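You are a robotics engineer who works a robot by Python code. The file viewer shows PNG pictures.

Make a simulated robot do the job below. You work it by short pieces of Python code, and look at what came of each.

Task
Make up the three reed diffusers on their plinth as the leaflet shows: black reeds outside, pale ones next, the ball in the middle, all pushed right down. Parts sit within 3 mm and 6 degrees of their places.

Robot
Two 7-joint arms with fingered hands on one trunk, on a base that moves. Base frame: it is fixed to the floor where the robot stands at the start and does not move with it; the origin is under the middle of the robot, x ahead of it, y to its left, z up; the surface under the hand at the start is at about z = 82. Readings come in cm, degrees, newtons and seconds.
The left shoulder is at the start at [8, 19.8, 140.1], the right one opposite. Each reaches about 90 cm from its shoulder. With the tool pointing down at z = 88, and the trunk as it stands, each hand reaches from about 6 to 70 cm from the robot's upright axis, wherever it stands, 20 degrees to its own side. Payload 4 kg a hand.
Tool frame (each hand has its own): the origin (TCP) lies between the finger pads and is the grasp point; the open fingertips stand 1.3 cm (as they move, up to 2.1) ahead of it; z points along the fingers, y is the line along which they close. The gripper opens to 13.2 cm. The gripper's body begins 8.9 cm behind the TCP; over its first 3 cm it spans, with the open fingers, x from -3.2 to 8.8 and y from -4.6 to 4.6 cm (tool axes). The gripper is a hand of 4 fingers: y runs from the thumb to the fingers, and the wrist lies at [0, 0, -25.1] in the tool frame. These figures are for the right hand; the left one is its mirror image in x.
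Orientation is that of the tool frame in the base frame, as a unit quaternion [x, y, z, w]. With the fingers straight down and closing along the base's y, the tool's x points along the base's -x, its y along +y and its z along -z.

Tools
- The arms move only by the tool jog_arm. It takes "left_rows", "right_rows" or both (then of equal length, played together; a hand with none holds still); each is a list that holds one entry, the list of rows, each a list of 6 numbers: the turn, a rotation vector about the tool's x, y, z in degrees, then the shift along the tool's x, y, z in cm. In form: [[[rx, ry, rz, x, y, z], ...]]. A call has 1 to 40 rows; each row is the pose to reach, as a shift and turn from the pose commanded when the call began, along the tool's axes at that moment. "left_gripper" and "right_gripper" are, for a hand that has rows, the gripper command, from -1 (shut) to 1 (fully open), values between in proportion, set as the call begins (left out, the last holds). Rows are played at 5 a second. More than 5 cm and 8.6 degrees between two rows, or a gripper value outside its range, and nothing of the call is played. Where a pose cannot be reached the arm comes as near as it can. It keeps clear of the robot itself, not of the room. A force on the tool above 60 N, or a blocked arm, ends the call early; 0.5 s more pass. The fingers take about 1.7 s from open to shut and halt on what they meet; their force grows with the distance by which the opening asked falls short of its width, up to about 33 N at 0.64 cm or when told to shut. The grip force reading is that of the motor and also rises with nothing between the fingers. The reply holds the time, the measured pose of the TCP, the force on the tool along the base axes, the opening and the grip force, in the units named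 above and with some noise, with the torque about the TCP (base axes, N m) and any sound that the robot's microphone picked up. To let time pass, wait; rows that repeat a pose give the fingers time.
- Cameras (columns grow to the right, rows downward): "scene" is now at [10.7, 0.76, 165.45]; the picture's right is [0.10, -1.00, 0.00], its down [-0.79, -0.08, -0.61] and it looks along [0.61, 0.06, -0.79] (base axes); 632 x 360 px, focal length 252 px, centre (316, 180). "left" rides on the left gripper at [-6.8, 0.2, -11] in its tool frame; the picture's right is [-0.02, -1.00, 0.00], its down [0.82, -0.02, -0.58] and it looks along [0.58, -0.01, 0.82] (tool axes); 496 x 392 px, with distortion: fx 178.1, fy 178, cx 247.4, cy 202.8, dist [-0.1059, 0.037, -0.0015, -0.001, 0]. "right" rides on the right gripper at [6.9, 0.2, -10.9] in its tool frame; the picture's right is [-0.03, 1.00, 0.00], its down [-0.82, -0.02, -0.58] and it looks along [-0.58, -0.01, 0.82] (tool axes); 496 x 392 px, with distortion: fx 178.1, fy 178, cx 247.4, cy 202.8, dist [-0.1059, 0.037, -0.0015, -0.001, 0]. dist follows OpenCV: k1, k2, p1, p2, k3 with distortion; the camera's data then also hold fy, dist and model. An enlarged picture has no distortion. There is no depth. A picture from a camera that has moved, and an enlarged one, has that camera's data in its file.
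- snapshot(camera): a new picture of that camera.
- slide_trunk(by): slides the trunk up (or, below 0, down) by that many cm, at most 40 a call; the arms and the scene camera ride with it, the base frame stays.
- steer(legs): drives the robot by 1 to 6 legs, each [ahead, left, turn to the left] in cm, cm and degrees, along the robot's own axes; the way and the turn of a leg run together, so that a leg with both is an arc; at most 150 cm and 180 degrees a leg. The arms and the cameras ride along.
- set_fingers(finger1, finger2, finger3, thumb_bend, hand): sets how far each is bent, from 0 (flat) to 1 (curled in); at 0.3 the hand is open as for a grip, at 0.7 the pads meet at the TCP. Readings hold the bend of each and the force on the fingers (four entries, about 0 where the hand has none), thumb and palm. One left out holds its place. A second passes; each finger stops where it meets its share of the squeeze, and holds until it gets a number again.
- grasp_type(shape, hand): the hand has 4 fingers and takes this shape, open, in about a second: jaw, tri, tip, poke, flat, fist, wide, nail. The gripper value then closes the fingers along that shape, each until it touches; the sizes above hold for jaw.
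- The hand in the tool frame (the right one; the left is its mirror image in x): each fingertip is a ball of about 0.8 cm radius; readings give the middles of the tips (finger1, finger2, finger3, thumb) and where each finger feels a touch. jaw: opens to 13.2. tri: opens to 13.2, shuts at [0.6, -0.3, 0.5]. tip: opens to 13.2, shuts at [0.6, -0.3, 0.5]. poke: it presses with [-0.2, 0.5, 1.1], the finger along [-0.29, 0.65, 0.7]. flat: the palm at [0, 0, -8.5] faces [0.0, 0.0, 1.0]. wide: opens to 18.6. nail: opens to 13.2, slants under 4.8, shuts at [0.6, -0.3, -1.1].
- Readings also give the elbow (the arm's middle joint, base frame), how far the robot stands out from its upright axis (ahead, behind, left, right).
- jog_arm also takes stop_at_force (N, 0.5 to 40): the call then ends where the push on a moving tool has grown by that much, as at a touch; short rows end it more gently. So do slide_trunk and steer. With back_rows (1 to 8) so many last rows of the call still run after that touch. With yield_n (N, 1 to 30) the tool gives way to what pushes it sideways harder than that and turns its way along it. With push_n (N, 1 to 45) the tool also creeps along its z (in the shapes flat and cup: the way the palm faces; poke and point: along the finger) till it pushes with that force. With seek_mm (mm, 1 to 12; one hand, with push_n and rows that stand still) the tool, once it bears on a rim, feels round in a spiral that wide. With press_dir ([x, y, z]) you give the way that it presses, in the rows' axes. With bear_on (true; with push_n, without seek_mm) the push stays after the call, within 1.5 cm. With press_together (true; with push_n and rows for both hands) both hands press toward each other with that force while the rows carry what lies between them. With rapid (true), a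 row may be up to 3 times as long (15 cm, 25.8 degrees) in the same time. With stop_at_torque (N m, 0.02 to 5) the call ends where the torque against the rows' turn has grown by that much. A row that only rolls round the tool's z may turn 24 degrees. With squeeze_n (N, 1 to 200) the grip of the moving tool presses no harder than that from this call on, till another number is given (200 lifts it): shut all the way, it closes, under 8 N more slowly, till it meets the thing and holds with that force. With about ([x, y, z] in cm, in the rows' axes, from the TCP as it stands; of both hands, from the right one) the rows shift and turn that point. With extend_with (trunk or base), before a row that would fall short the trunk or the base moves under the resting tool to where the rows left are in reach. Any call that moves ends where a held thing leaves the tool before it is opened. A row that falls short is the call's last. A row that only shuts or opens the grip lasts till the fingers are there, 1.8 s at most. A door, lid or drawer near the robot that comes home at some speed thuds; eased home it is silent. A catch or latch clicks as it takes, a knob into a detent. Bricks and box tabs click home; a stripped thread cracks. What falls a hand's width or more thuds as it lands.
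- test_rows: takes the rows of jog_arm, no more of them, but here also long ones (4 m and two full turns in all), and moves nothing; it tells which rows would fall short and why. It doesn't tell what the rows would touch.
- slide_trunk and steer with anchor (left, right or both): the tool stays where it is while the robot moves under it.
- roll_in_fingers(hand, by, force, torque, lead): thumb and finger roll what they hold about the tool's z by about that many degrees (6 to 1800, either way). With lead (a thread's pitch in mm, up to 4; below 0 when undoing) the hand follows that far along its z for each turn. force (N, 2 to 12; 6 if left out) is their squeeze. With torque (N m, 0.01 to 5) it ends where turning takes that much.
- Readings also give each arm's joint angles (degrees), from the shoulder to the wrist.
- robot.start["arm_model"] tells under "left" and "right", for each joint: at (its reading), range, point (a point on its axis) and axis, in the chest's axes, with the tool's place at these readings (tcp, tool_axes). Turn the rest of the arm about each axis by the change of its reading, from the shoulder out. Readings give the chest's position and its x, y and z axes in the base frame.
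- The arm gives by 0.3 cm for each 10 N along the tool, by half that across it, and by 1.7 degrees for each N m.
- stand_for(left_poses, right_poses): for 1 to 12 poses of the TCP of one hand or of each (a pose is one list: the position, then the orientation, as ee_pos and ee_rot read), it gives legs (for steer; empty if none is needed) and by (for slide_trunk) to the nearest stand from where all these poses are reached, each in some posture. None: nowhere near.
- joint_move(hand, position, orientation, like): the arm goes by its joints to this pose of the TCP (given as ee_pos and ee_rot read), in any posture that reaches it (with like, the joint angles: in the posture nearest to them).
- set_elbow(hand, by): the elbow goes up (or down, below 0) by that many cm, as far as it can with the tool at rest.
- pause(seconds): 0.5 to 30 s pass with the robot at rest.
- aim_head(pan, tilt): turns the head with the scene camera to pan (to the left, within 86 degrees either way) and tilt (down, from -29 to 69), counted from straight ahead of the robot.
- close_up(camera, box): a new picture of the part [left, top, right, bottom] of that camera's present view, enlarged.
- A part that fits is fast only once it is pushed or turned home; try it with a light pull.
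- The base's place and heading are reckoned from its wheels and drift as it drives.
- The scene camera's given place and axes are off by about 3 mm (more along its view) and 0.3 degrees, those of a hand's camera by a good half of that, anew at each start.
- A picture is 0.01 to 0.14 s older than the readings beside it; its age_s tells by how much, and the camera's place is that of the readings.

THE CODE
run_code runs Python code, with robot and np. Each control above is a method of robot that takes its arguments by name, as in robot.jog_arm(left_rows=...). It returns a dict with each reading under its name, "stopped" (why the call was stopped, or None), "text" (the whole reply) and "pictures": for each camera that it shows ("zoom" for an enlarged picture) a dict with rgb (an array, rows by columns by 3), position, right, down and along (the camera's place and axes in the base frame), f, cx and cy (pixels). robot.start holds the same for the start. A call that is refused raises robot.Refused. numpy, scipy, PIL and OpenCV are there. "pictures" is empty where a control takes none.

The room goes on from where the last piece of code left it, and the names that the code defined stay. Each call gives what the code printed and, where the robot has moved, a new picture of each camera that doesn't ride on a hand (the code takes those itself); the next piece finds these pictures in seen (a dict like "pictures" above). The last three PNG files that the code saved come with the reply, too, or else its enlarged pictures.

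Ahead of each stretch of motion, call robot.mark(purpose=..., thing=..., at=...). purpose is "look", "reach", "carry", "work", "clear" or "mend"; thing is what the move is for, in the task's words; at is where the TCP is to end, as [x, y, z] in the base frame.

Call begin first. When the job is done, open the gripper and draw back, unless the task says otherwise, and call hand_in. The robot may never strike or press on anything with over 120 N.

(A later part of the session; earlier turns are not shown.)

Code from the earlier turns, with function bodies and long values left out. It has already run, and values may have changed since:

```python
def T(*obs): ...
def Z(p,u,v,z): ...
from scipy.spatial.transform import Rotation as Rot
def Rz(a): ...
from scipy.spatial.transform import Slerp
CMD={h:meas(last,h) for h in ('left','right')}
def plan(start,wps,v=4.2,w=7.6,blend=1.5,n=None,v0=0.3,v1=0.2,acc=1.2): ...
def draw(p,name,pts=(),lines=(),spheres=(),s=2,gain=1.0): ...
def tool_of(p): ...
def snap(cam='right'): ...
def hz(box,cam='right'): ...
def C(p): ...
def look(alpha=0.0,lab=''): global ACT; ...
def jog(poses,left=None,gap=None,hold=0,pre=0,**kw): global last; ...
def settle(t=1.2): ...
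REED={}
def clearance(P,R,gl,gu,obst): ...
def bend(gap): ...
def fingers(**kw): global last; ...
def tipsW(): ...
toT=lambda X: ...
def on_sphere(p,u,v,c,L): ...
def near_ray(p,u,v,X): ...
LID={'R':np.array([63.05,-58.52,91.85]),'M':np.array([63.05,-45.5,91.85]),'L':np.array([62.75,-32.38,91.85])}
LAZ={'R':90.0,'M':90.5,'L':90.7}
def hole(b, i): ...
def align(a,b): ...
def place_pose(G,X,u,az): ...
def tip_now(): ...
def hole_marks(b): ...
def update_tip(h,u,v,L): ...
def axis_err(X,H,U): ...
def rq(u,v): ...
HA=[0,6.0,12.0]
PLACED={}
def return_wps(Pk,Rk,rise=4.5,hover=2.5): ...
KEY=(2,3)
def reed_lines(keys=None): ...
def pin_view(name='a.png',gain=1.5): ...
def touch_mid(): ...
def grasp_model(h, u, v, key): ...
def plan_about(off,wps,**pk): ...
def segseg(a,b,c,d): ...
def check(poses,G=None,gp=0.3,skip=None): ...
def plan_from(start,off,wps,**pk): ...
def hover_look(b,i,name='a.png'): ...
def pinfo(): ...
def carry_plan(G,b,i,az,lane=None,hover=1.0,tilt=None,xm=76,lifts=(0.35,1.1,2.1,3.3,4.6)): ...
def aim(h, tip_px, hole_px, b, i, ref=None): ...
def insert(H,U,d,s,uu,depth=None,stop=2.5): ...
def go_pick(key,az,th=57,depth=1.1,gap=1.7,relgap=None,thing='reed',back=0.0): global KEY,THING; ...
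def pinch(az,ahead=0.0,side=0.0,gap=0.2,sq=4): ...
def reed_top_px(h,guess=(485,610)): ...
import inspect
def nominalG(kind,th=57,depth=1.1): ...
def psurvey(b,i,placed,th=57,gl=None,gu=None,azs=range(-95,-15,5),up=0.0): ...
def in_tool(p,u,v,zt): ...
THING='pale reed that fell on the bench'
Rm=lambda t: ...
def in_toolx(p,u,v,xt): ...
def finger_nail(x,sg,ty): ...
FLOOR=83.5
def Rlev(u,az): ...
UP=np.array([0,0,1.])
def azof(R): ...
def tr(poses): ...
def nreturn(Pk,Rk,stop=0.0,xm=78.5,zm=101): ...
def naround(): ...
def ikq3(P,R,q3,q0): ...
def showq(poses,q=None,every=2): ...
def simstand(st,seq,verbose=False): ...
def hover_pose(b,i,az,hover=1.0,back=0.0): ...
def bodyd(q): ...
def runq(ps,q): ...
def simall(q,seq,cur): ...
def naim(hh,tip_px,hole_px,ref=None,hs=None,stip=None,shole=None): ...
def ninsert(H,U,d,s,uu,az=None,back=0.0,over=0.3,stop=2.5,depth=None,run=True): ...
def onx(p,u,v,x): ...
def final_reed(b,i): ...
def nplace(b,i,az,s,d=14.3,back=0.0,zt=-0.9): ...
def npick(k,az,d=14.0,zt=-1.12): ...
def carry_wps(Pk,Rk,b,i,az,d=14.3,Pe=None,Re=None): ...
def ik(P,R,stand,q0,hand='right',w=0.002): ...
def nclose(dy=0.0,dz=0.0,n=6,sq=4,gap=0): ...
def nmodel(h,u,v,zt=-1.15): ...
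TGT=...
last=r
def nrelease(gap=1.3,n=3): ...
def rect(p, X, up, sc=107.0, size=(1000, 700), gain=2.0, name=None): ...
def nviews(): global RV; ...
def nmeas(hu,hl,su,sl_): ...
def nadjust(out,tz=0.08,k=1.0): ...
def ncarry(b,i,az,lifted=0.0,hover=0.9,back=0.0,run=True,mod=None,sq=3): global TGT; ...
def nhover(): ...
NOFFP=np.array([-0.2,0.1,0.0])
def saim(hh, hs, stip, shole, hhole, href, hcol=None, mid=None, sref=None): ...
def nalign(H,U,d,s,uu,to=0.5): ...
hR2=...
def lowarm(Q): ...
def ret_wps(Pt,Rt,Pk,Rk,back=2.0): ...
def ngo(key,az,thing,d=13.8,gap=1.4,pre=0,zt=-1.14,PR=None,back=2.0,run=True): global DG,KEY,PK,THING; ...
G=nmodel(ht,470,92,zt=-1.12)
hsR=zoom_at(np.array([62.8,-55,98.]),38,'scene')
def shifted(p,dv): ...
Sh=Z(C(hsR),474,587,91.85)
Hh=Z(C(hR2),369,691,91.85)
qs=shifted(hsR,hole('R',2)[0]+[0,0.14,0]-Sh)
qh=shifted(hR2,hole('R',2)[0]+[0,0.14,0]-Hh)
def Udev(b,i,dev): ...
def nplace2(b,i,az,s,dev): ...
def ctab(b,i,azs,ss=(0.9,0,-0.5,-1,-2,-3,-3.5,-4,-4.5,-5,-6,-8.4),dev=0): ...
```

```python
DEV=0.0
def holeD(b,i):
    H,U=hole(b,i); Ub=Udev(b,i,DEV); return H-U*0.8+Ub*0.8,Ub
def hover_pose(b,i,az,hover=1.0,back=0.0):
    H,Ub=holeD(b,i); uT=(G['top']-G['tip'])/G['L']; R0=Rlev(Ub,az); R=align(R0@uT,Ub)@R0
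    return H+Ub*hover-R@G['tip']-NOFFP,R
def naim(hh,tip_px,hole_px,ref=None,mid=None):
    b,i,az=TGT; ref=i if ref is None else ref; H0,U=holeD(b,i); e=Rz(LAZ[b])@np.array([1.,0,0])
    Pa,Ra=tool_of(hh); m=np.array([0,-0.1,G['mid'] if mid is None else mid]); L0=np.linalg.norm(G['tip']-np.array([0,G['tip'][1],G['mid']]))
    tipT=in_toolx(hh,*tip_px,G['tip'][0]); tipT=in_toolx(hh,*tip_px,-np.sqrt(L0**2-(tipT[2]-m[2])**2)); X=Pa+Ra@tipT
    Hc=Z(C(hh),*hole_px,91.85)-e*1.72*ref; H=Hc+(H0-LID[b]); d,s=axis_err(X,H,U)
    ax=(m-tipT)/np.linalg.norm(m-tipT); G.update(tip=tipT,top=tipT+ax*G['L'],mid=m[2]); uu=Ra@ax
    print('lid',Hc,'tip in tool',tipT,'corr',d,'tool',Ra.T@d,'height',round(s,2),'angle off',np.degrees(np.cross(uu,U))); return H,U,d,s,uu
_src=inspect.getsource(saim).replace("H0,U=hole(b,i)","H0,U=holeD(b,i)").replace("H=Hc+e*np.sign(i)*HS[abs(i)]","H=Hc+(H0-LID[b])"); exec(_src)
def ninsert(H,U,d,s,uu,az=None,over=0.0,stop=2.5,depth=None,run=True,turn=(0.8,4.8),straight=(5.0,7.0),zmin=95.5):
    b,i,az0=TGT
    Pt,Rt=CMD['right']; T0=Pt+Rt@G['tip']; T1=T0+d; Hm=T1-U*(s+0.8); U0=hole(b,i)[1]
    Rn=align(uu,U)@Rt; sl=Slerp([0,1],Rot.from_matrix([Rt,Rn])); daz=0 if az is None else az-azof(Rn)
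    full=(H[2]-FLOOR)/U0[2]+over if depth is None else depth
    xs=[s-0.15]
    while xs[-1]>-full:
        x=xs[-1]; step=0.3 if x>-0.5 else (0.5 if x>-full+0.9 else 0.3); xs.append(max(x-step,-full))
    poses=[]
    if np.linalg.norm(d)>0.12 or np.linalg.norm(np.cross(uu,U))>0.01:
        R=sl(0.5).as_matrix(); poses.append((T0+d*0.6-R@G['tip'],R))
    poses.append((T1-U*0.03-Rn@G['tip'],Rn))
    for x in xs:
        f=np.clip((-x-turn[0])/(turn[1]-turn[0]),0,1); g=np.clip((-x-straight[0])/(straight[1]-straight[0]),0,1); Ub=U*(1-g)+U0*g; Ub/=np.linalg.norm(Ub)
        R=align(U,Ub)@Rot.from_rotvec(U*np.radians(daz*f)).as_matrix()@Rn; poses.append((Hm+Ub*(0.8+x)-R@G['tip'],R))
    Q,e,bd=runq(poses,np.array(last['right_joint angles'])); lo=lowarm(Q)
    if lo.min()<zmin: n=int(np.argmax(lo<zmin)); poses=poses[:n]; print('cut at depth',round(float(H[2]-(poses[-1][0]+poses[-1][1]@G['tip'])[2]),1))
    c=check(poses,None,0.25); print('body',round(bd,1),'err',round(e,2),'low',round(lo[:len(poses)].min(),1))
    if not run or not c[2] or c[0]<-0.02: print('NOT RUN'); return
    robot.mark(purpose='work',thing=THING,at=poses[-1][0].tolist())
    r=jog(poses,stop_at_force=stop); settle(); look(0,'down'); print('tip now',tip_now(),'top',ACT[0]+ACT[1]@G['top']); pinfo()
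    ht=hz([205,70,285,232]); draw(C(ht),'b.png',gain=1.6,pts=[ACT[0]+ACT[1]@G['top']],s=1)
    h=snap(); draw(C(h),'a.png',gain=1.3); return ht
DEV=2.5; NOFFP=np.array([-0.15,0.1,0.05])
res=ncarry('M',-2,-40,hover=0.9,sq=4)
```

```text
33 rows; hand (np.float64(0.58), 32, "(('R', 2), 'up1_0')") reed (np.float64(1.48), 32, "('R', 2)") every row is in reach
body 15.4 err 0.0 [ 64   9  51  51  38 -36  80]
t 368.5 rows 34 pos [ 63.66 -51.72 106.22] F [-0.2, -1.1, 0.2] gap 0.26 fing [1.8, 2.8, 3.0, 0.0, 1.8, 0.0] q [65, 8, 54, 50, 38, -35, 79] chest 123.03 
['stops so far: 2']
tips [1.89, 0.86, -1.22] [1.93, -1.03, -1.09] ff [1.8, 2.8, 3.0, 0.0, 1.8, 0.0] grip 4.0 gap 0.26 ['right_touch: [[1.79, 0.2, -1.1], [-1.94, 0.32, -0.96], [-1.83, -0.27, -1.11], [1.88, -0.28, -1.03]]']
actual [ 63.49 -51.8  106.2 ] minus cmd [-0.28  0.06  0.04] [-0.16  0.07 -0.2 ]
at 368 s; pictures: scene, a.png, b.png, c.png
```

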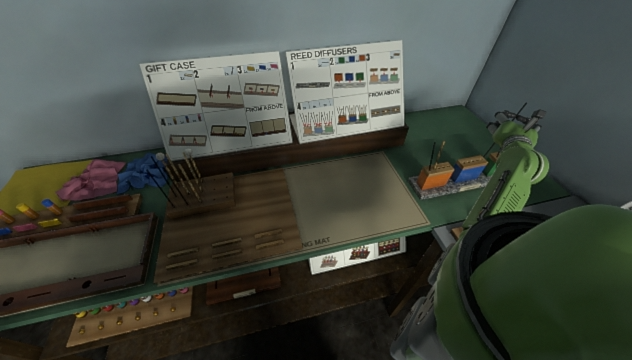

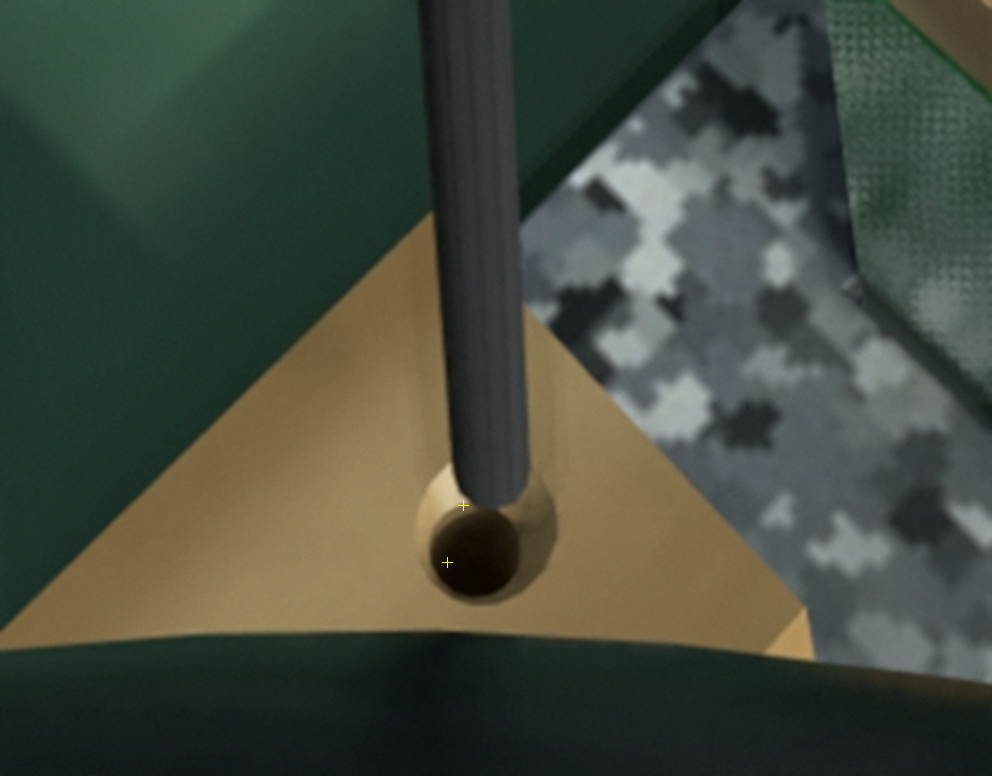

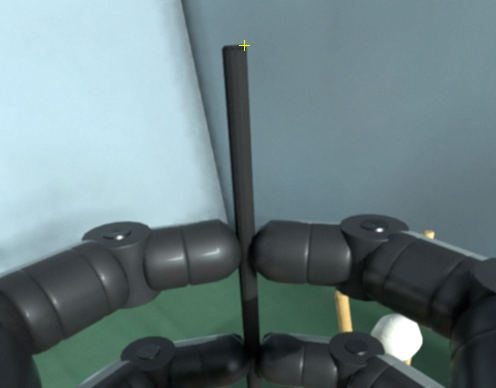

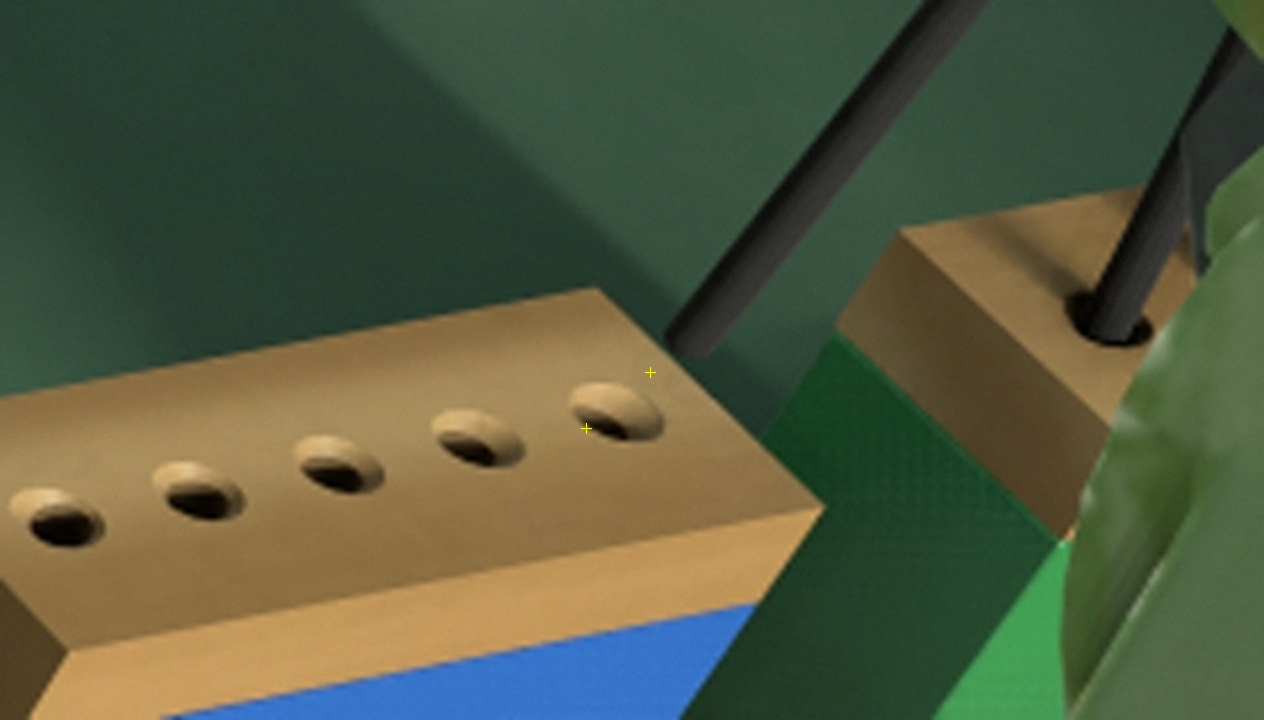

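```python
hh,ht,hs=res
def stereo(hh,hs,tp,hp,stp,shp,ref=None):
    b,i,az=TGT; ref=i if ref is None else ref; H0,U=holeD(b,i); e=Rz(LAZ[b])@np.array([1.,0,0])
    Hc=Z(C(hh),*hp,91.85); qs=shifted(hs,Hc-Z(C(hs),*shp,91.85)); Xt,er=T((C(hh),*tp),(qs,*stp)); d,s=axis_err(Xt,Hc-e*1.72*ref+(H0-LID[b]),U); print('stereo corr',d,'height',round(s,2),er); return d,s
d2,s2=stereo(hh,hs,(492,485),(487,529),(689,342),(616,411))
A=naim(hh,(492,485),(487,529),mid=-1.03)
```

```text
stereo corr [0.25 0.   0.  ] height 1.21 [0. 0.]
lid [ 62.68 -45.54  91.85] tip in tool [-13.77   0.18  -0.99] corr [0.12 0.11 0.02] tool [ 0.   -0.17  0.02] height 0.87 angle off [ 1.15 -0.67 -0.11]
at 368 s; pictures: none, as the robot has not moved
```

```python
LR=19.75; FLOOR=83.75; LB=15.95
def final_reed(b,i):
    H,U=hole(b,i); e=Rz(LAZ[b])@np.array([1.,0,0]); a=np.radians([0,7.1,13.0][abs(i)])*np.sign(i); U=e*np.sin(a)+UP*np.cos(a)
    base=H-U*(H[2]-FLOOR)/U[2]; return dict(kind='O' if i==0 else 'R',base=H,top=base+U*(LB if i==0 else LR))
LID['M']=np.array([62.7,-45.5,91.85])
G['tip']=np.array([-13.5,0.18,-1.12]); G['L']=19.75; G['mid']=-1.03
A=naim(hh,(492,485),(487,529),mid=-1.03)
H,U,d,s,uu=A
ht=ninsert(H,U,(d+d2)/2,(s+s2)/2,uu,over=-0.1)
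```

```text
lid [ 62.68 -45.54  91.85] tip in tool [-13.5    0.18  -1.13] corr [0.22 0.03 0.  ] tool [ 0.   -0.17  0.15] height 1.14 angle off [ 0.8  -1.11 -0.19]
25 rows; hand (np.float64(0.02), 5, "(('R', 2), 'up1_0')") reed (9,) every row is in reach
body 19.3 err 0.0 low 96.5
t 373.9 rows 25 pos [ 63.51 -50.62  96.83] F [-0.1, -0.5, 0.3] gap 0.25 fing [1.6, 3.1, 3.2, 0.0, 1.6, 0.0] q [64, 6, 44, 50, 46, -26, 68] chest 123.03 
['stops so far: 2']
actual [ 63.43 -50.53  96.83] minus cmd [-0.3   0.22  0.01] [-0.1  -0.01  0.18]
tip now [ 62.68 -46.98  83.78] top [ 62.72 -51.1  103.09]
tips [1.71, 0.78, -1.16] [1.93, -1.03, -1.09] ff [1.6, 3.1, 3.2, 0.0, 1.6, 0.0] grip 4.4 gap 0.25 ['right_touch: [[1.76, 0.21, -1.02], [-1.89, 0.22, -1.04], [-1.76, -0.26, -1.03], [1.88, -0.29, -0.98]]']
at 374 s; pictures: scene, b.png, a.png
```

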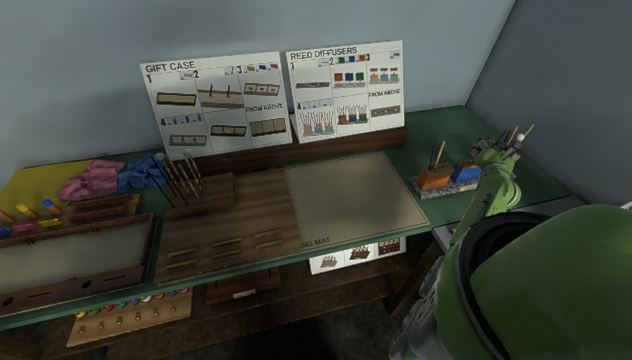

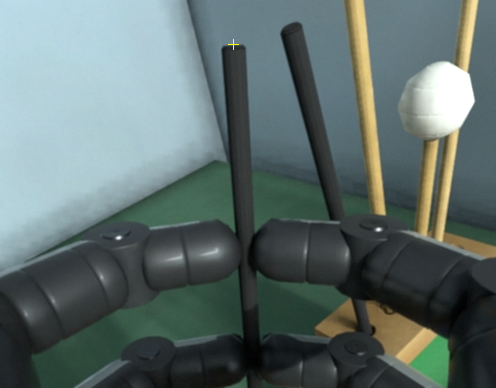

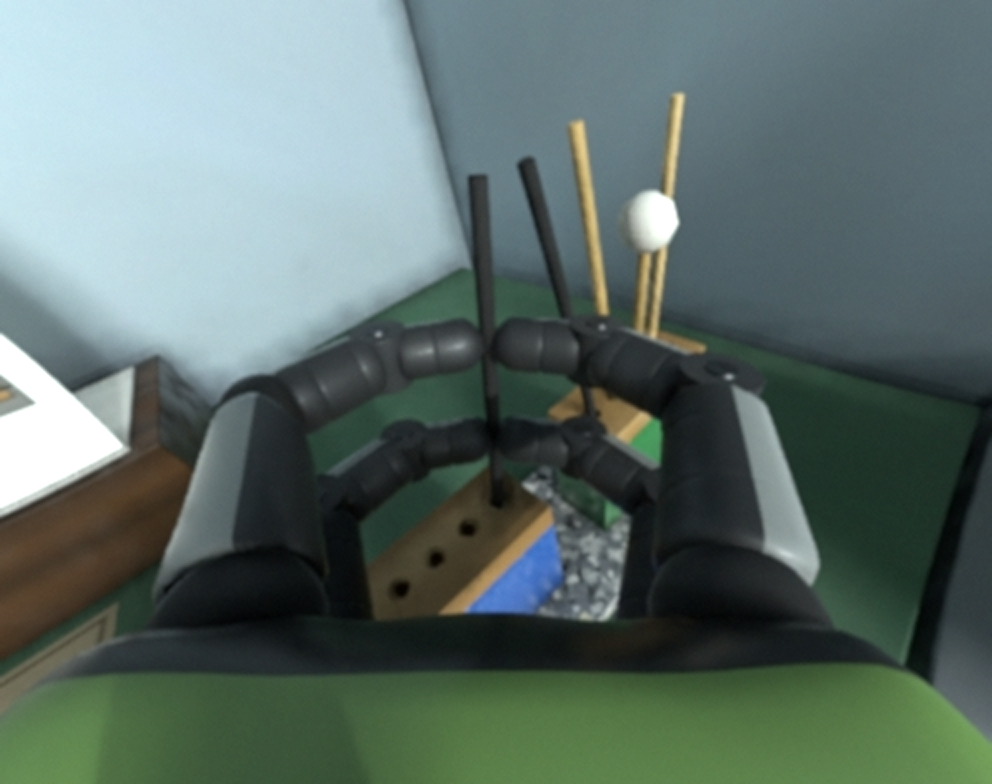

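```python
def ret_wps(Pt,Rt,Pk,Rk,back=2.0):
    a0=azof(Rt); a1=azof(Rk); hd=np.array([np.cos(np.radians(a0)),np.sin(np.radians(a0)),0]); wps=[(Pt-Rt[:,2]*back,Rt)] if back else []
    z=max(Pt[2],100.5); P1=Pt-hd*(4.5+back); P1[0]=min(P1[0],58.5); P1[2]=z
    if P1[1]<-31: wps+=[(P1,Rlev(UP,0.85*a0))]
    wps+=[(np.array([58.0,-25.5,z]),Rlev(UP,-3)),(np.array([63,-18,max(100.5,z-2)]),Rlev(UP,6))]
    return wps+[(np.array([73,-9,100.]),Rlev(UP,15)),(np.array([76.5,5,99.]),Rlev(UP,0.62*a1)),(Pk-Rk[:,2]*7,Rk),(Pk-Rk[:,2]*2.5,Rk),(Pk,Rk)]
PLACED[('M',-2)]=final_reed('M',-2)
res=ngo((0,2),52,'pale reed',gap=1.7,pre=2,d=13.6)
```

```text
32 rows; hand (np.float64(0.53), 0, "(('M', -2), 'up1_0')") reed (9,) every row is in reach
body 11.5 err 0.0 low 96.4 [-18   7  31  63  75 -30  31]
t 382.6 rows 35 pos [71.88 45.13 96.64] F [-0.1, -0.5, -0.1] gap 1.6 fing [0.1, 0.0, 0.0, 0.0, 0.0, 0.1] q [-18, 6, 31, 63, 75, -30, 32] chest 123.01 
['stops so far: 2']
actual [71.76 45.27 96.69] minus cmd [-0.08  0.13  0.05] [ 0.01  0.08 -0.03]
target in tool [-0.03  0.06 -0.04] act-cmd [-0.02  0.06  0.02]
at 383 s; pictures: scene, a.png, c.png
```

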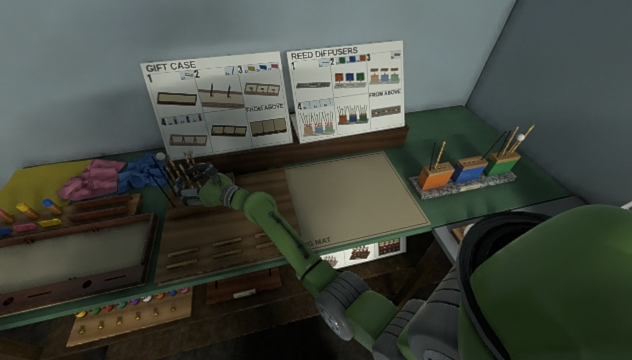

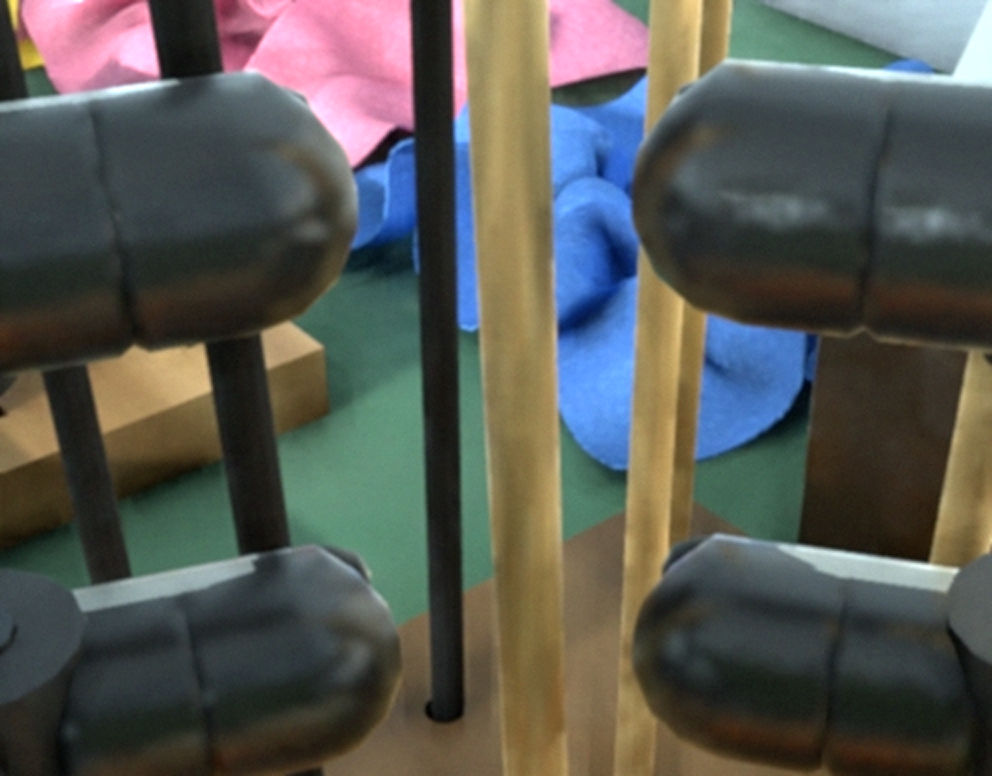

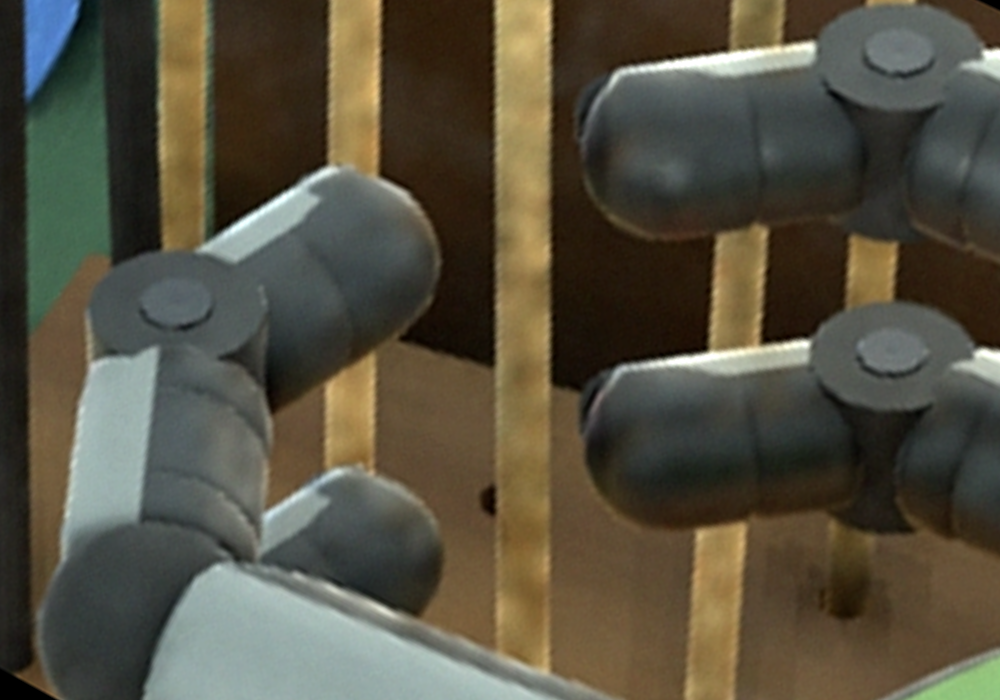

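```python
out=nmeas((357,632,514.5),(402,634,532),(440,583,523),(443,585,523.5)); m=out.mean(0)
ht=nclose(m[0],m[1]-0.03)
```

```text
dy,dz upper/lower [[0.12, 0.01], [0.11, 0.01]] cy,cz 0.88 -0.47
t 383.9 rows 6 pos [71.89 45.17 96.6 ] F [0.1, -0.2, 0.1] gap 0.29 fing [2.4, 2.6, 3.2, 0.0, 1.9, 0.1] q [-18, 6, 31, 63, 75, -30, 32] chest 123.01 
['stops so far: 2']
tips [1.86, 0.8, -1.11] [1.94, -0.9, -1.11] ff [2.4, 2.6, 3.2, 0.0, 1.9, 0.1] grip 3.9 gap 0.29 ['right_touch: [[1.76, 0.18, -1.12], [-1.89, 0.25, -1.06], [-1.77, -0.3, -1.08], [1.95, -0.3, -1.2]]']
actual [71.77 45.16 96.53] minus cmd [-0.15  0.12 -0.12] [-0.11  0.14  0.05]
at 384 s; pictures: scene, a.png, c.png, b.png
```

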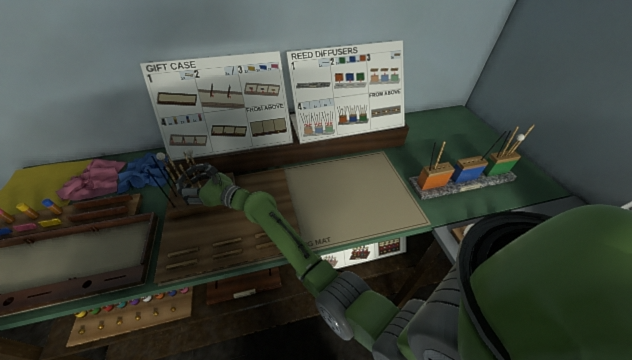

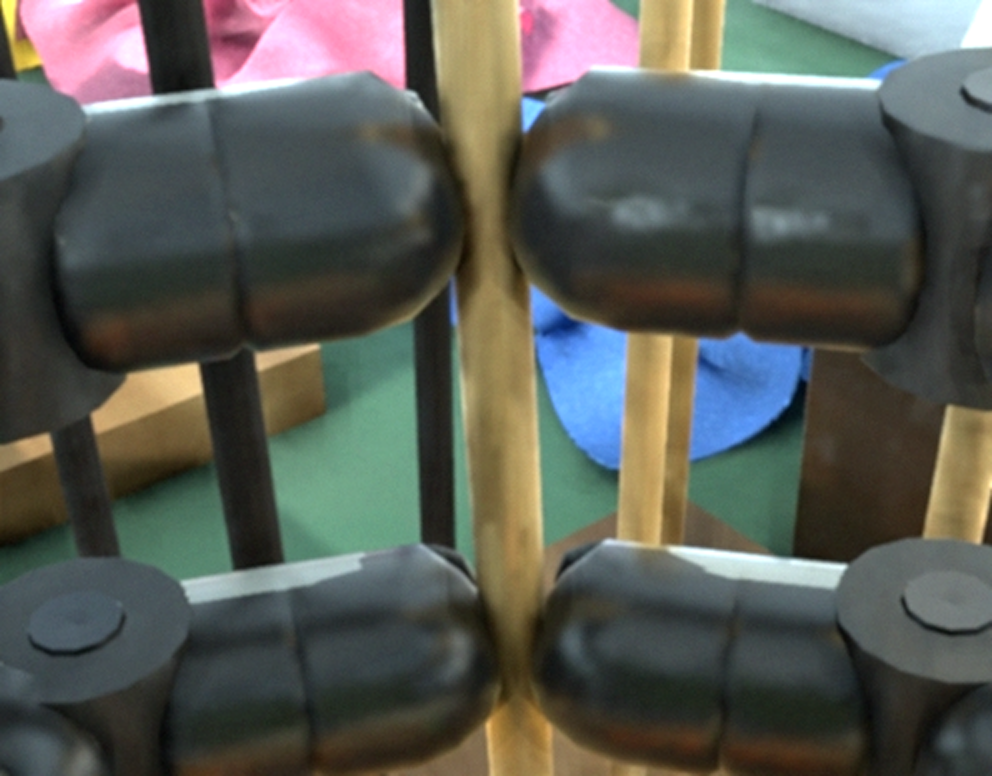

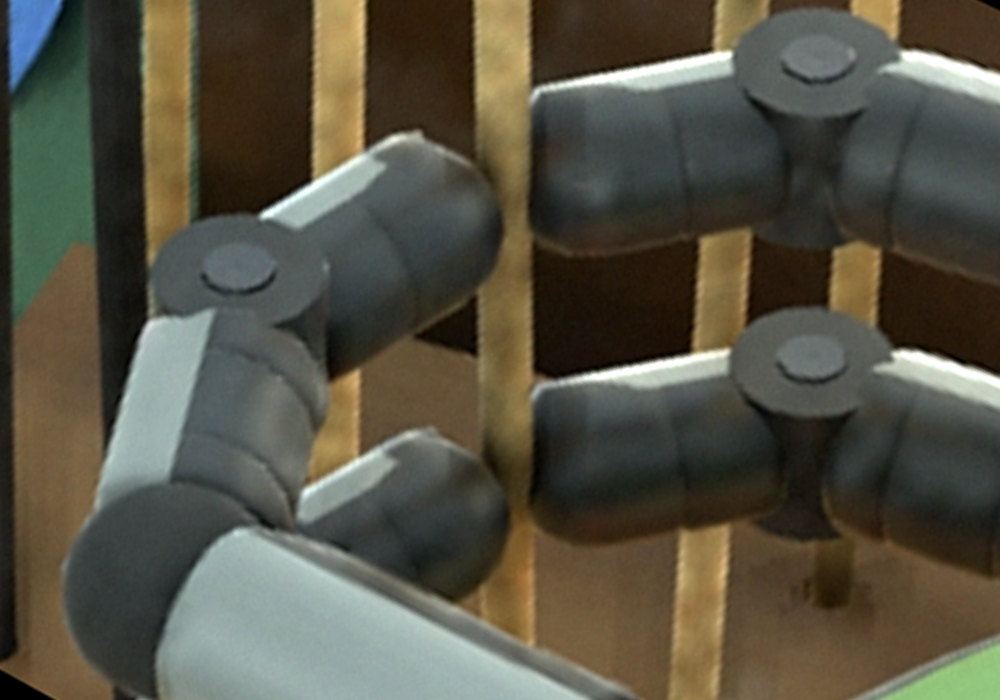

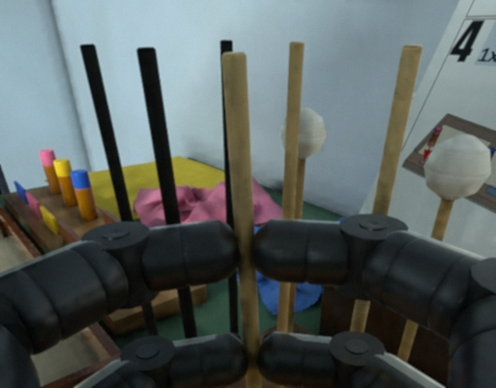

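```python
def nmodel(h,u,v,zt=-1.1):
    top=in_tool(h,u,v,zt); L=LB if REED[KEY]['kind']=='O' else LR
    tip=np.array([top[0]-L,0.16,zt]); print('top',top,'tip',tip); return dict(top=top,tip=tip,L=L,mid=zt)
G=nmodel(ht,468,109,zt=-1.08); DEV=0.0
ctab('M',-1,(-33,-38,-43))
NOFFP=np.array([-0.25,0.1,0.05])
res=ncarry('M',-1,-38,hover=0.8,sq=4)
```

```text
top [ 6.08 -0.22 -1.08] tip [-13.67   0.16  -1.08]
   -33 0 [1.31, 0.99, 0.94, 0.9, 0.81, 0.72, 0.68, 0.63, 0.59, 0.55, 0.46, 0.25]
   -38 0 [1.46, 1.17, 1.11, 1.07, 0.97, 0.88, 0.83, 0.78, 0.73, 0.68, 0.59, 0.36]
   -43 0 [1.6, 1.32, 1.27, 1.22, 1.11, 1.01, 0.96, 0.91, 0.86, 0.81, 0.71, 0.46]
33 rows; hand (np.float64(1.15), 32, "(('M', -2), 'up1_0')") reed (np.float64(1.11), 32, "('M', -2)") every row is in reach
body 14.4 err 0.0 [ 64   5  51  56  42 -35  74]
t 391.4 rows 34 pos [ 63.39 -49.33 106.18] F [0.4, -0.3, 0.1] gap 0.29 fing [2.0, 2.7, 2.9, 0.0, 2.0, 0.1] q [64, 3, 53, 55, 42, -34, 74] chest 122.99 
['stops so far: 2']
tips [1.86, 0.8, -1.11] [1.94, -0.9, -1.11] ff [2.0, 2.7, 2.9, 0.0, 2.0, 0.1] grip 4.2 gap 0.29 ['right_touch: [[1.81, 0.22, -1.17], [-2.02, 0.22, -1.11], [-1.78, -0.24, -0.94], [1.88, -0.36, -1.16]]']
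actual [ 63.43 -49.34 106.16] minus cmd [-0.33  0.16  0.05] [ 0.11 -0.16 -0.18]
at 391 s; pictures: scene, a.png, b.png, c.png
```

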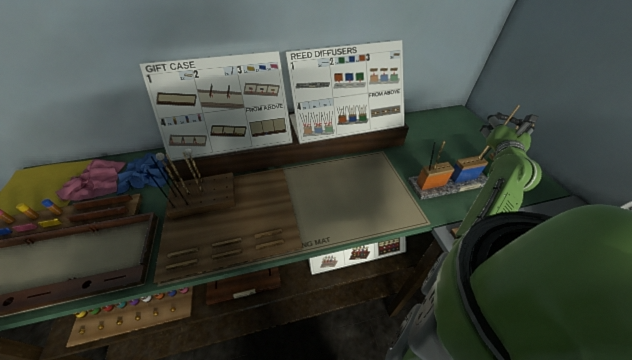

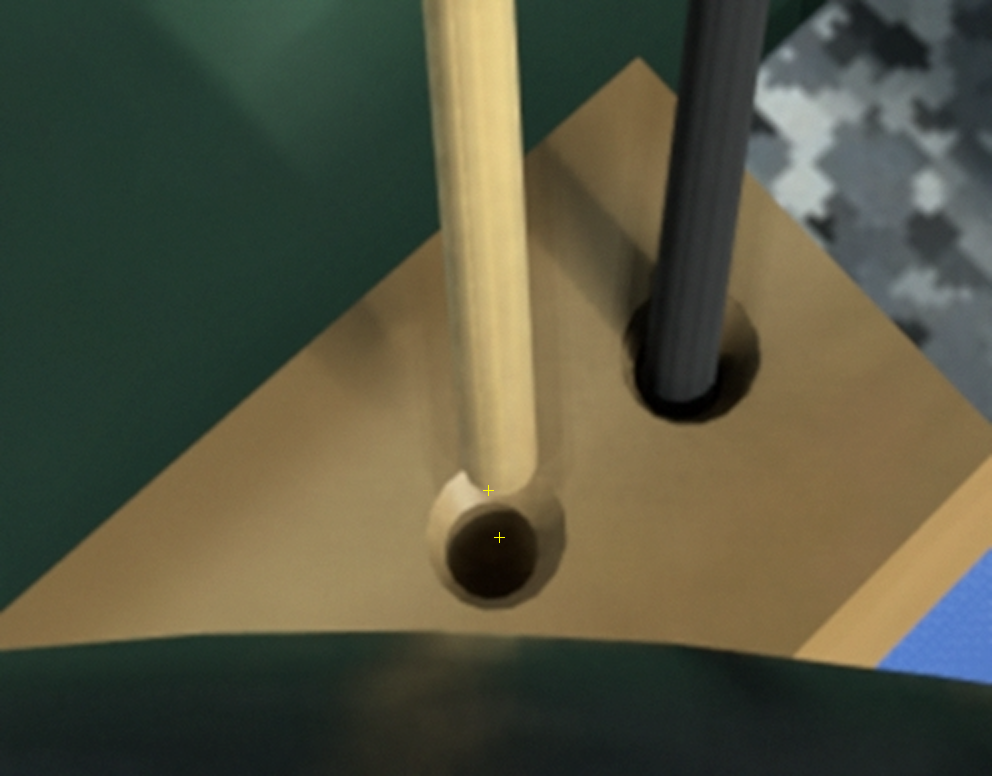

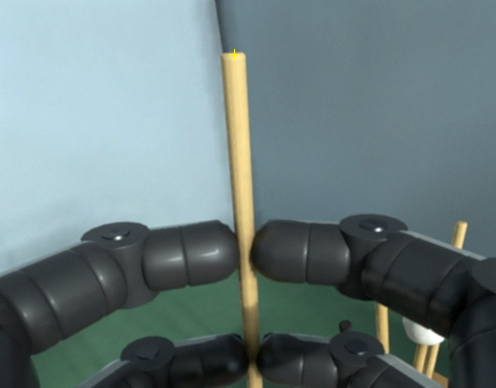

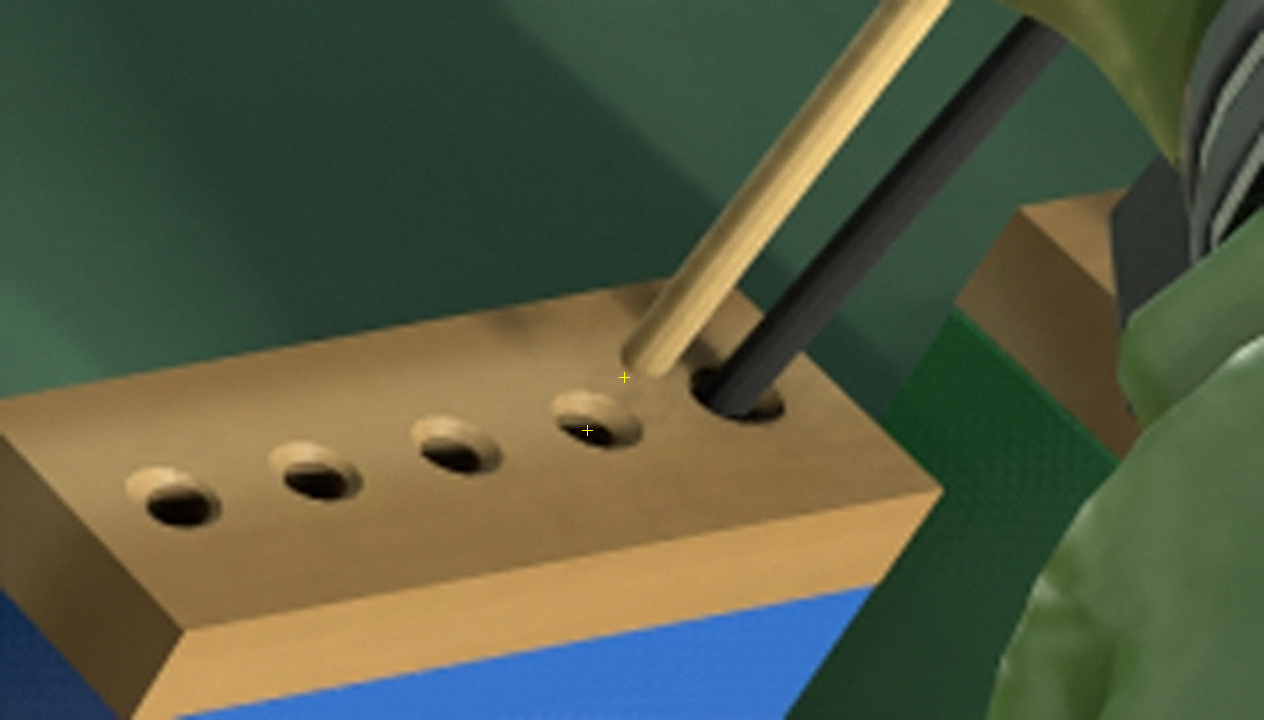

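```python
hh,ht,hs=res
d2,s2=stereo(hh,hs,(501,473),(497,535),(645,364),(597,419))
H,U,d,s,uu=naim(hh,(501,473),(497,535),mid=-1.08)
if np.linalg.norm(d-d2)<0.15 and np.linalg.norm(d)<0.4: ht=ninsert(H,U,(d+d2)/2,(s+s2)/2,uu,over=-0.05)
```

```text
stereo corr [0.04 0.11 0.01] height 0.82 [0. 0.]
lid [ 62.72 -45.43  91.85] tip in tool [-13.67   0.24  -0.97] corr [0.03 0.11 0.01] tool [-0.   -0.11 -0.05] height 0.8 angle off [0.43 0.31 0.03]
22 rows; hand (np.float64(0.09), 21, "(('M', -2), 'up1_0')") reed (9,) every row is in reach
body 18.4 err 0.0 low 95.8
t 396.1 rows 22 pos [ 63.61 -48.44  97.42] F [-0.8, -0.2, -0.6] gap 0.28 fing [1.9, 3.0, 2.3, 0.0, 2.3, 0.0] q [63, 3, 42, 57, 50, -25, 59] chest 122.99 
['stops so far: 2']
actual [ 63.58 -48.33  97.46] minus cmd [-0.28  0.23  0.21] [ 0.12 -0.04 -0.14]
tip now [ 62.76 -46.16  83.95] top [ 62.82 -48.23 103.6 ]
tips [1.86, 0.8, -1.11] [1.94, -0.9, -1.11] ff [1.9, 3.0, 2.3, 0.0, 2.3, 0.0] grip 4.1 gap 0.28 ['right_touch: [[1.78, 0.27, -1.07], [-1.82, 0.33, -1.01], [-1.88, -0.18, -0.99], [1.95, -0.26, -1.1]]']
at 396 s; pictures: scene, b.png, a.png
```

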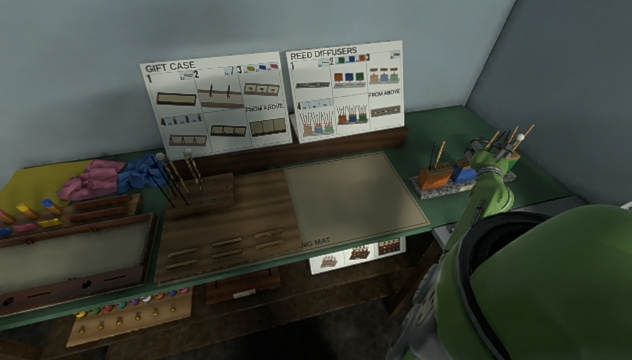

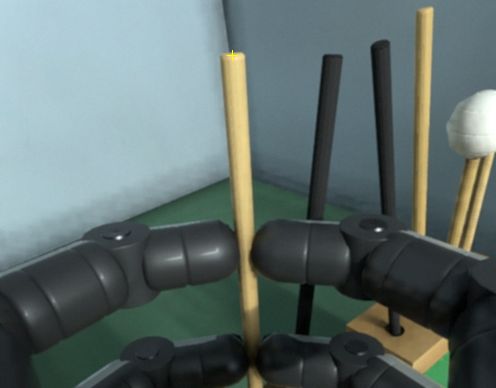

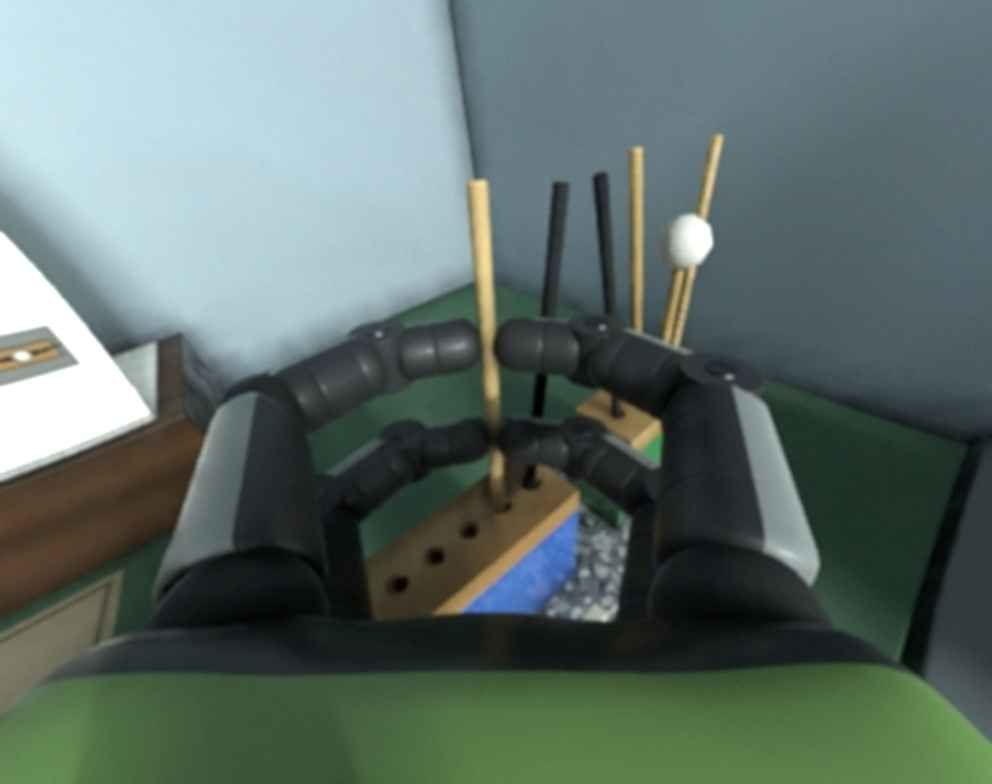

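```python
PLACED[('M',-1)]=final_reed('M',-1)
res=ngo((1,2),55,'pale reed',gap=1.7,pre=2,d=13.6)
```

```text
31 rows; hand (np.float64(0.15), 0, "(('M', -2), 'up1_0')") reed (9,) every row is in reach
body 11.5 err 0.0 low 98.7 [-14  20  22  53  91 -36  21]
t 404.8 rows 34 pos [76.57 44.91 96.65] F [0.4, 0.3, -0.4] gap 1.66 fing [0.1, 0.0, 0.1, 0.1, 0.0, 0.0] q [-14, 19, 23, 54, 90, -36, 21] chest 123.05 
['stops so far: 2']
actual [76.5  44.97 96.58] minus cmd [-0.1   0.07 -0.07] [-0.09 -0.06 -0.25]
target in tool [0.04 0.08 0.01] act-cmd [-0.07  0.04 -0.04]
at 405 s; pictures: scene, a.png, c.png
```

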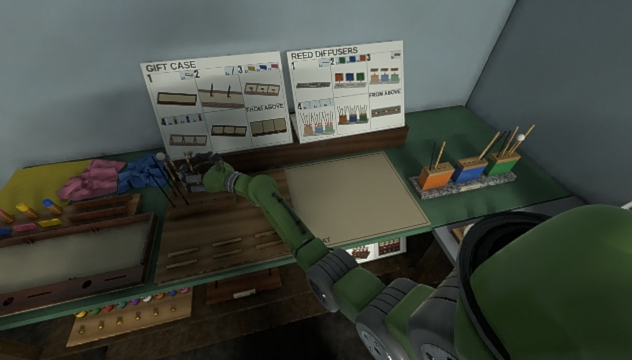

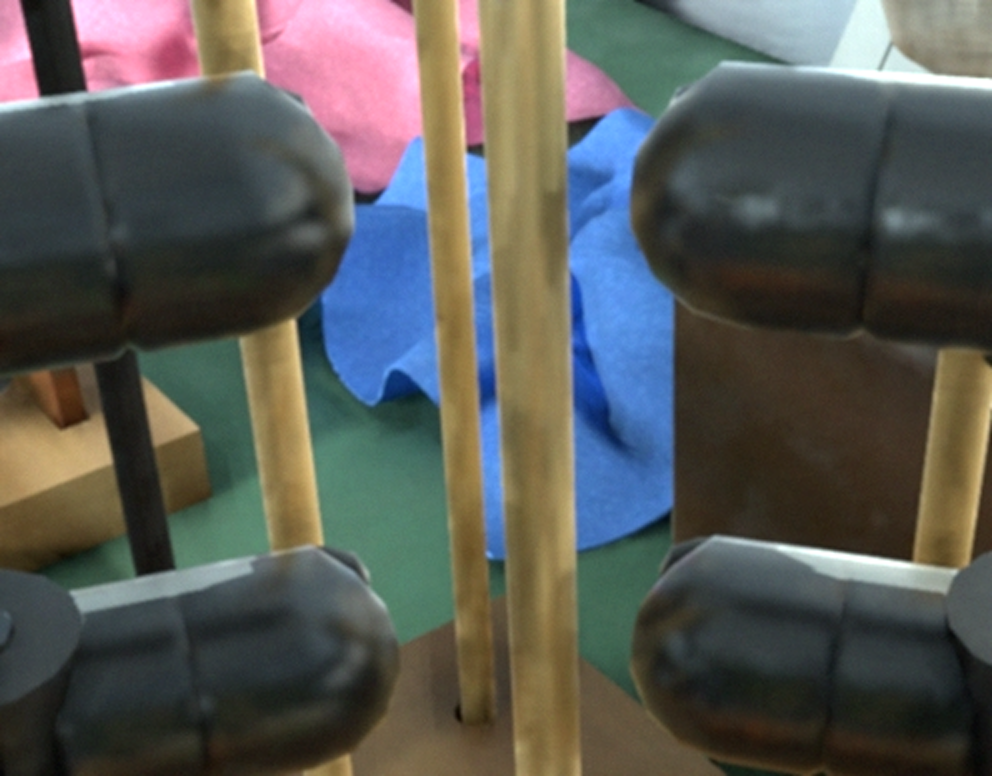

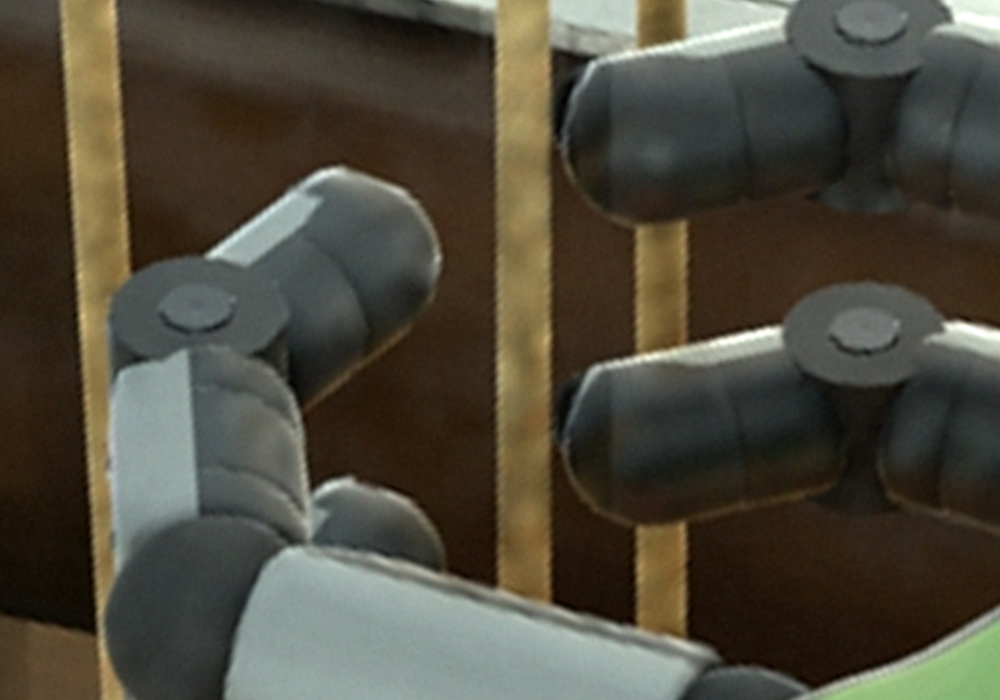

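```python
out=nmeas((353,631,528),(399,631,544.5),(440,562,523.5),(444,562,524.5)); m=out.mean(0)
ht=nclose(m[0],m[1]-0.03)
```

```text
dy,dz upper/lower [[0.22, -0.04], [0.23, -0.03]] cy,cz 0.82 -0.57
t 406.1 rows 6 pos [76.73 44.8  96.62] F [-1.0, 0.1, 0.5] gap 0.0 fing [0.0, 3.7, 3.9, 0.0, 0.1, 0.1] q [-14, 19, 23, 54, 90, -36, 22] chest 123.05 
['stops so far: 2']
tips [1.87, 0.62, -1.21] [1.84, -0.7, -1.21] ff [0.0, 3.7, 3.9, 0.0, 0.1, 0.1] grip 4.2 gap 0.0 ['right_touch: [-, [-2.33, 0.23, -0.44], [-1.76, -0.2, -0.34], -]']
actual [76.52 44.66 96.69] minus cmd [-0.24 -0.06  0.04] [-0.08 -0.   -0.27]
at 406 s; pictures: scene, a.png, c.png, b.png
```

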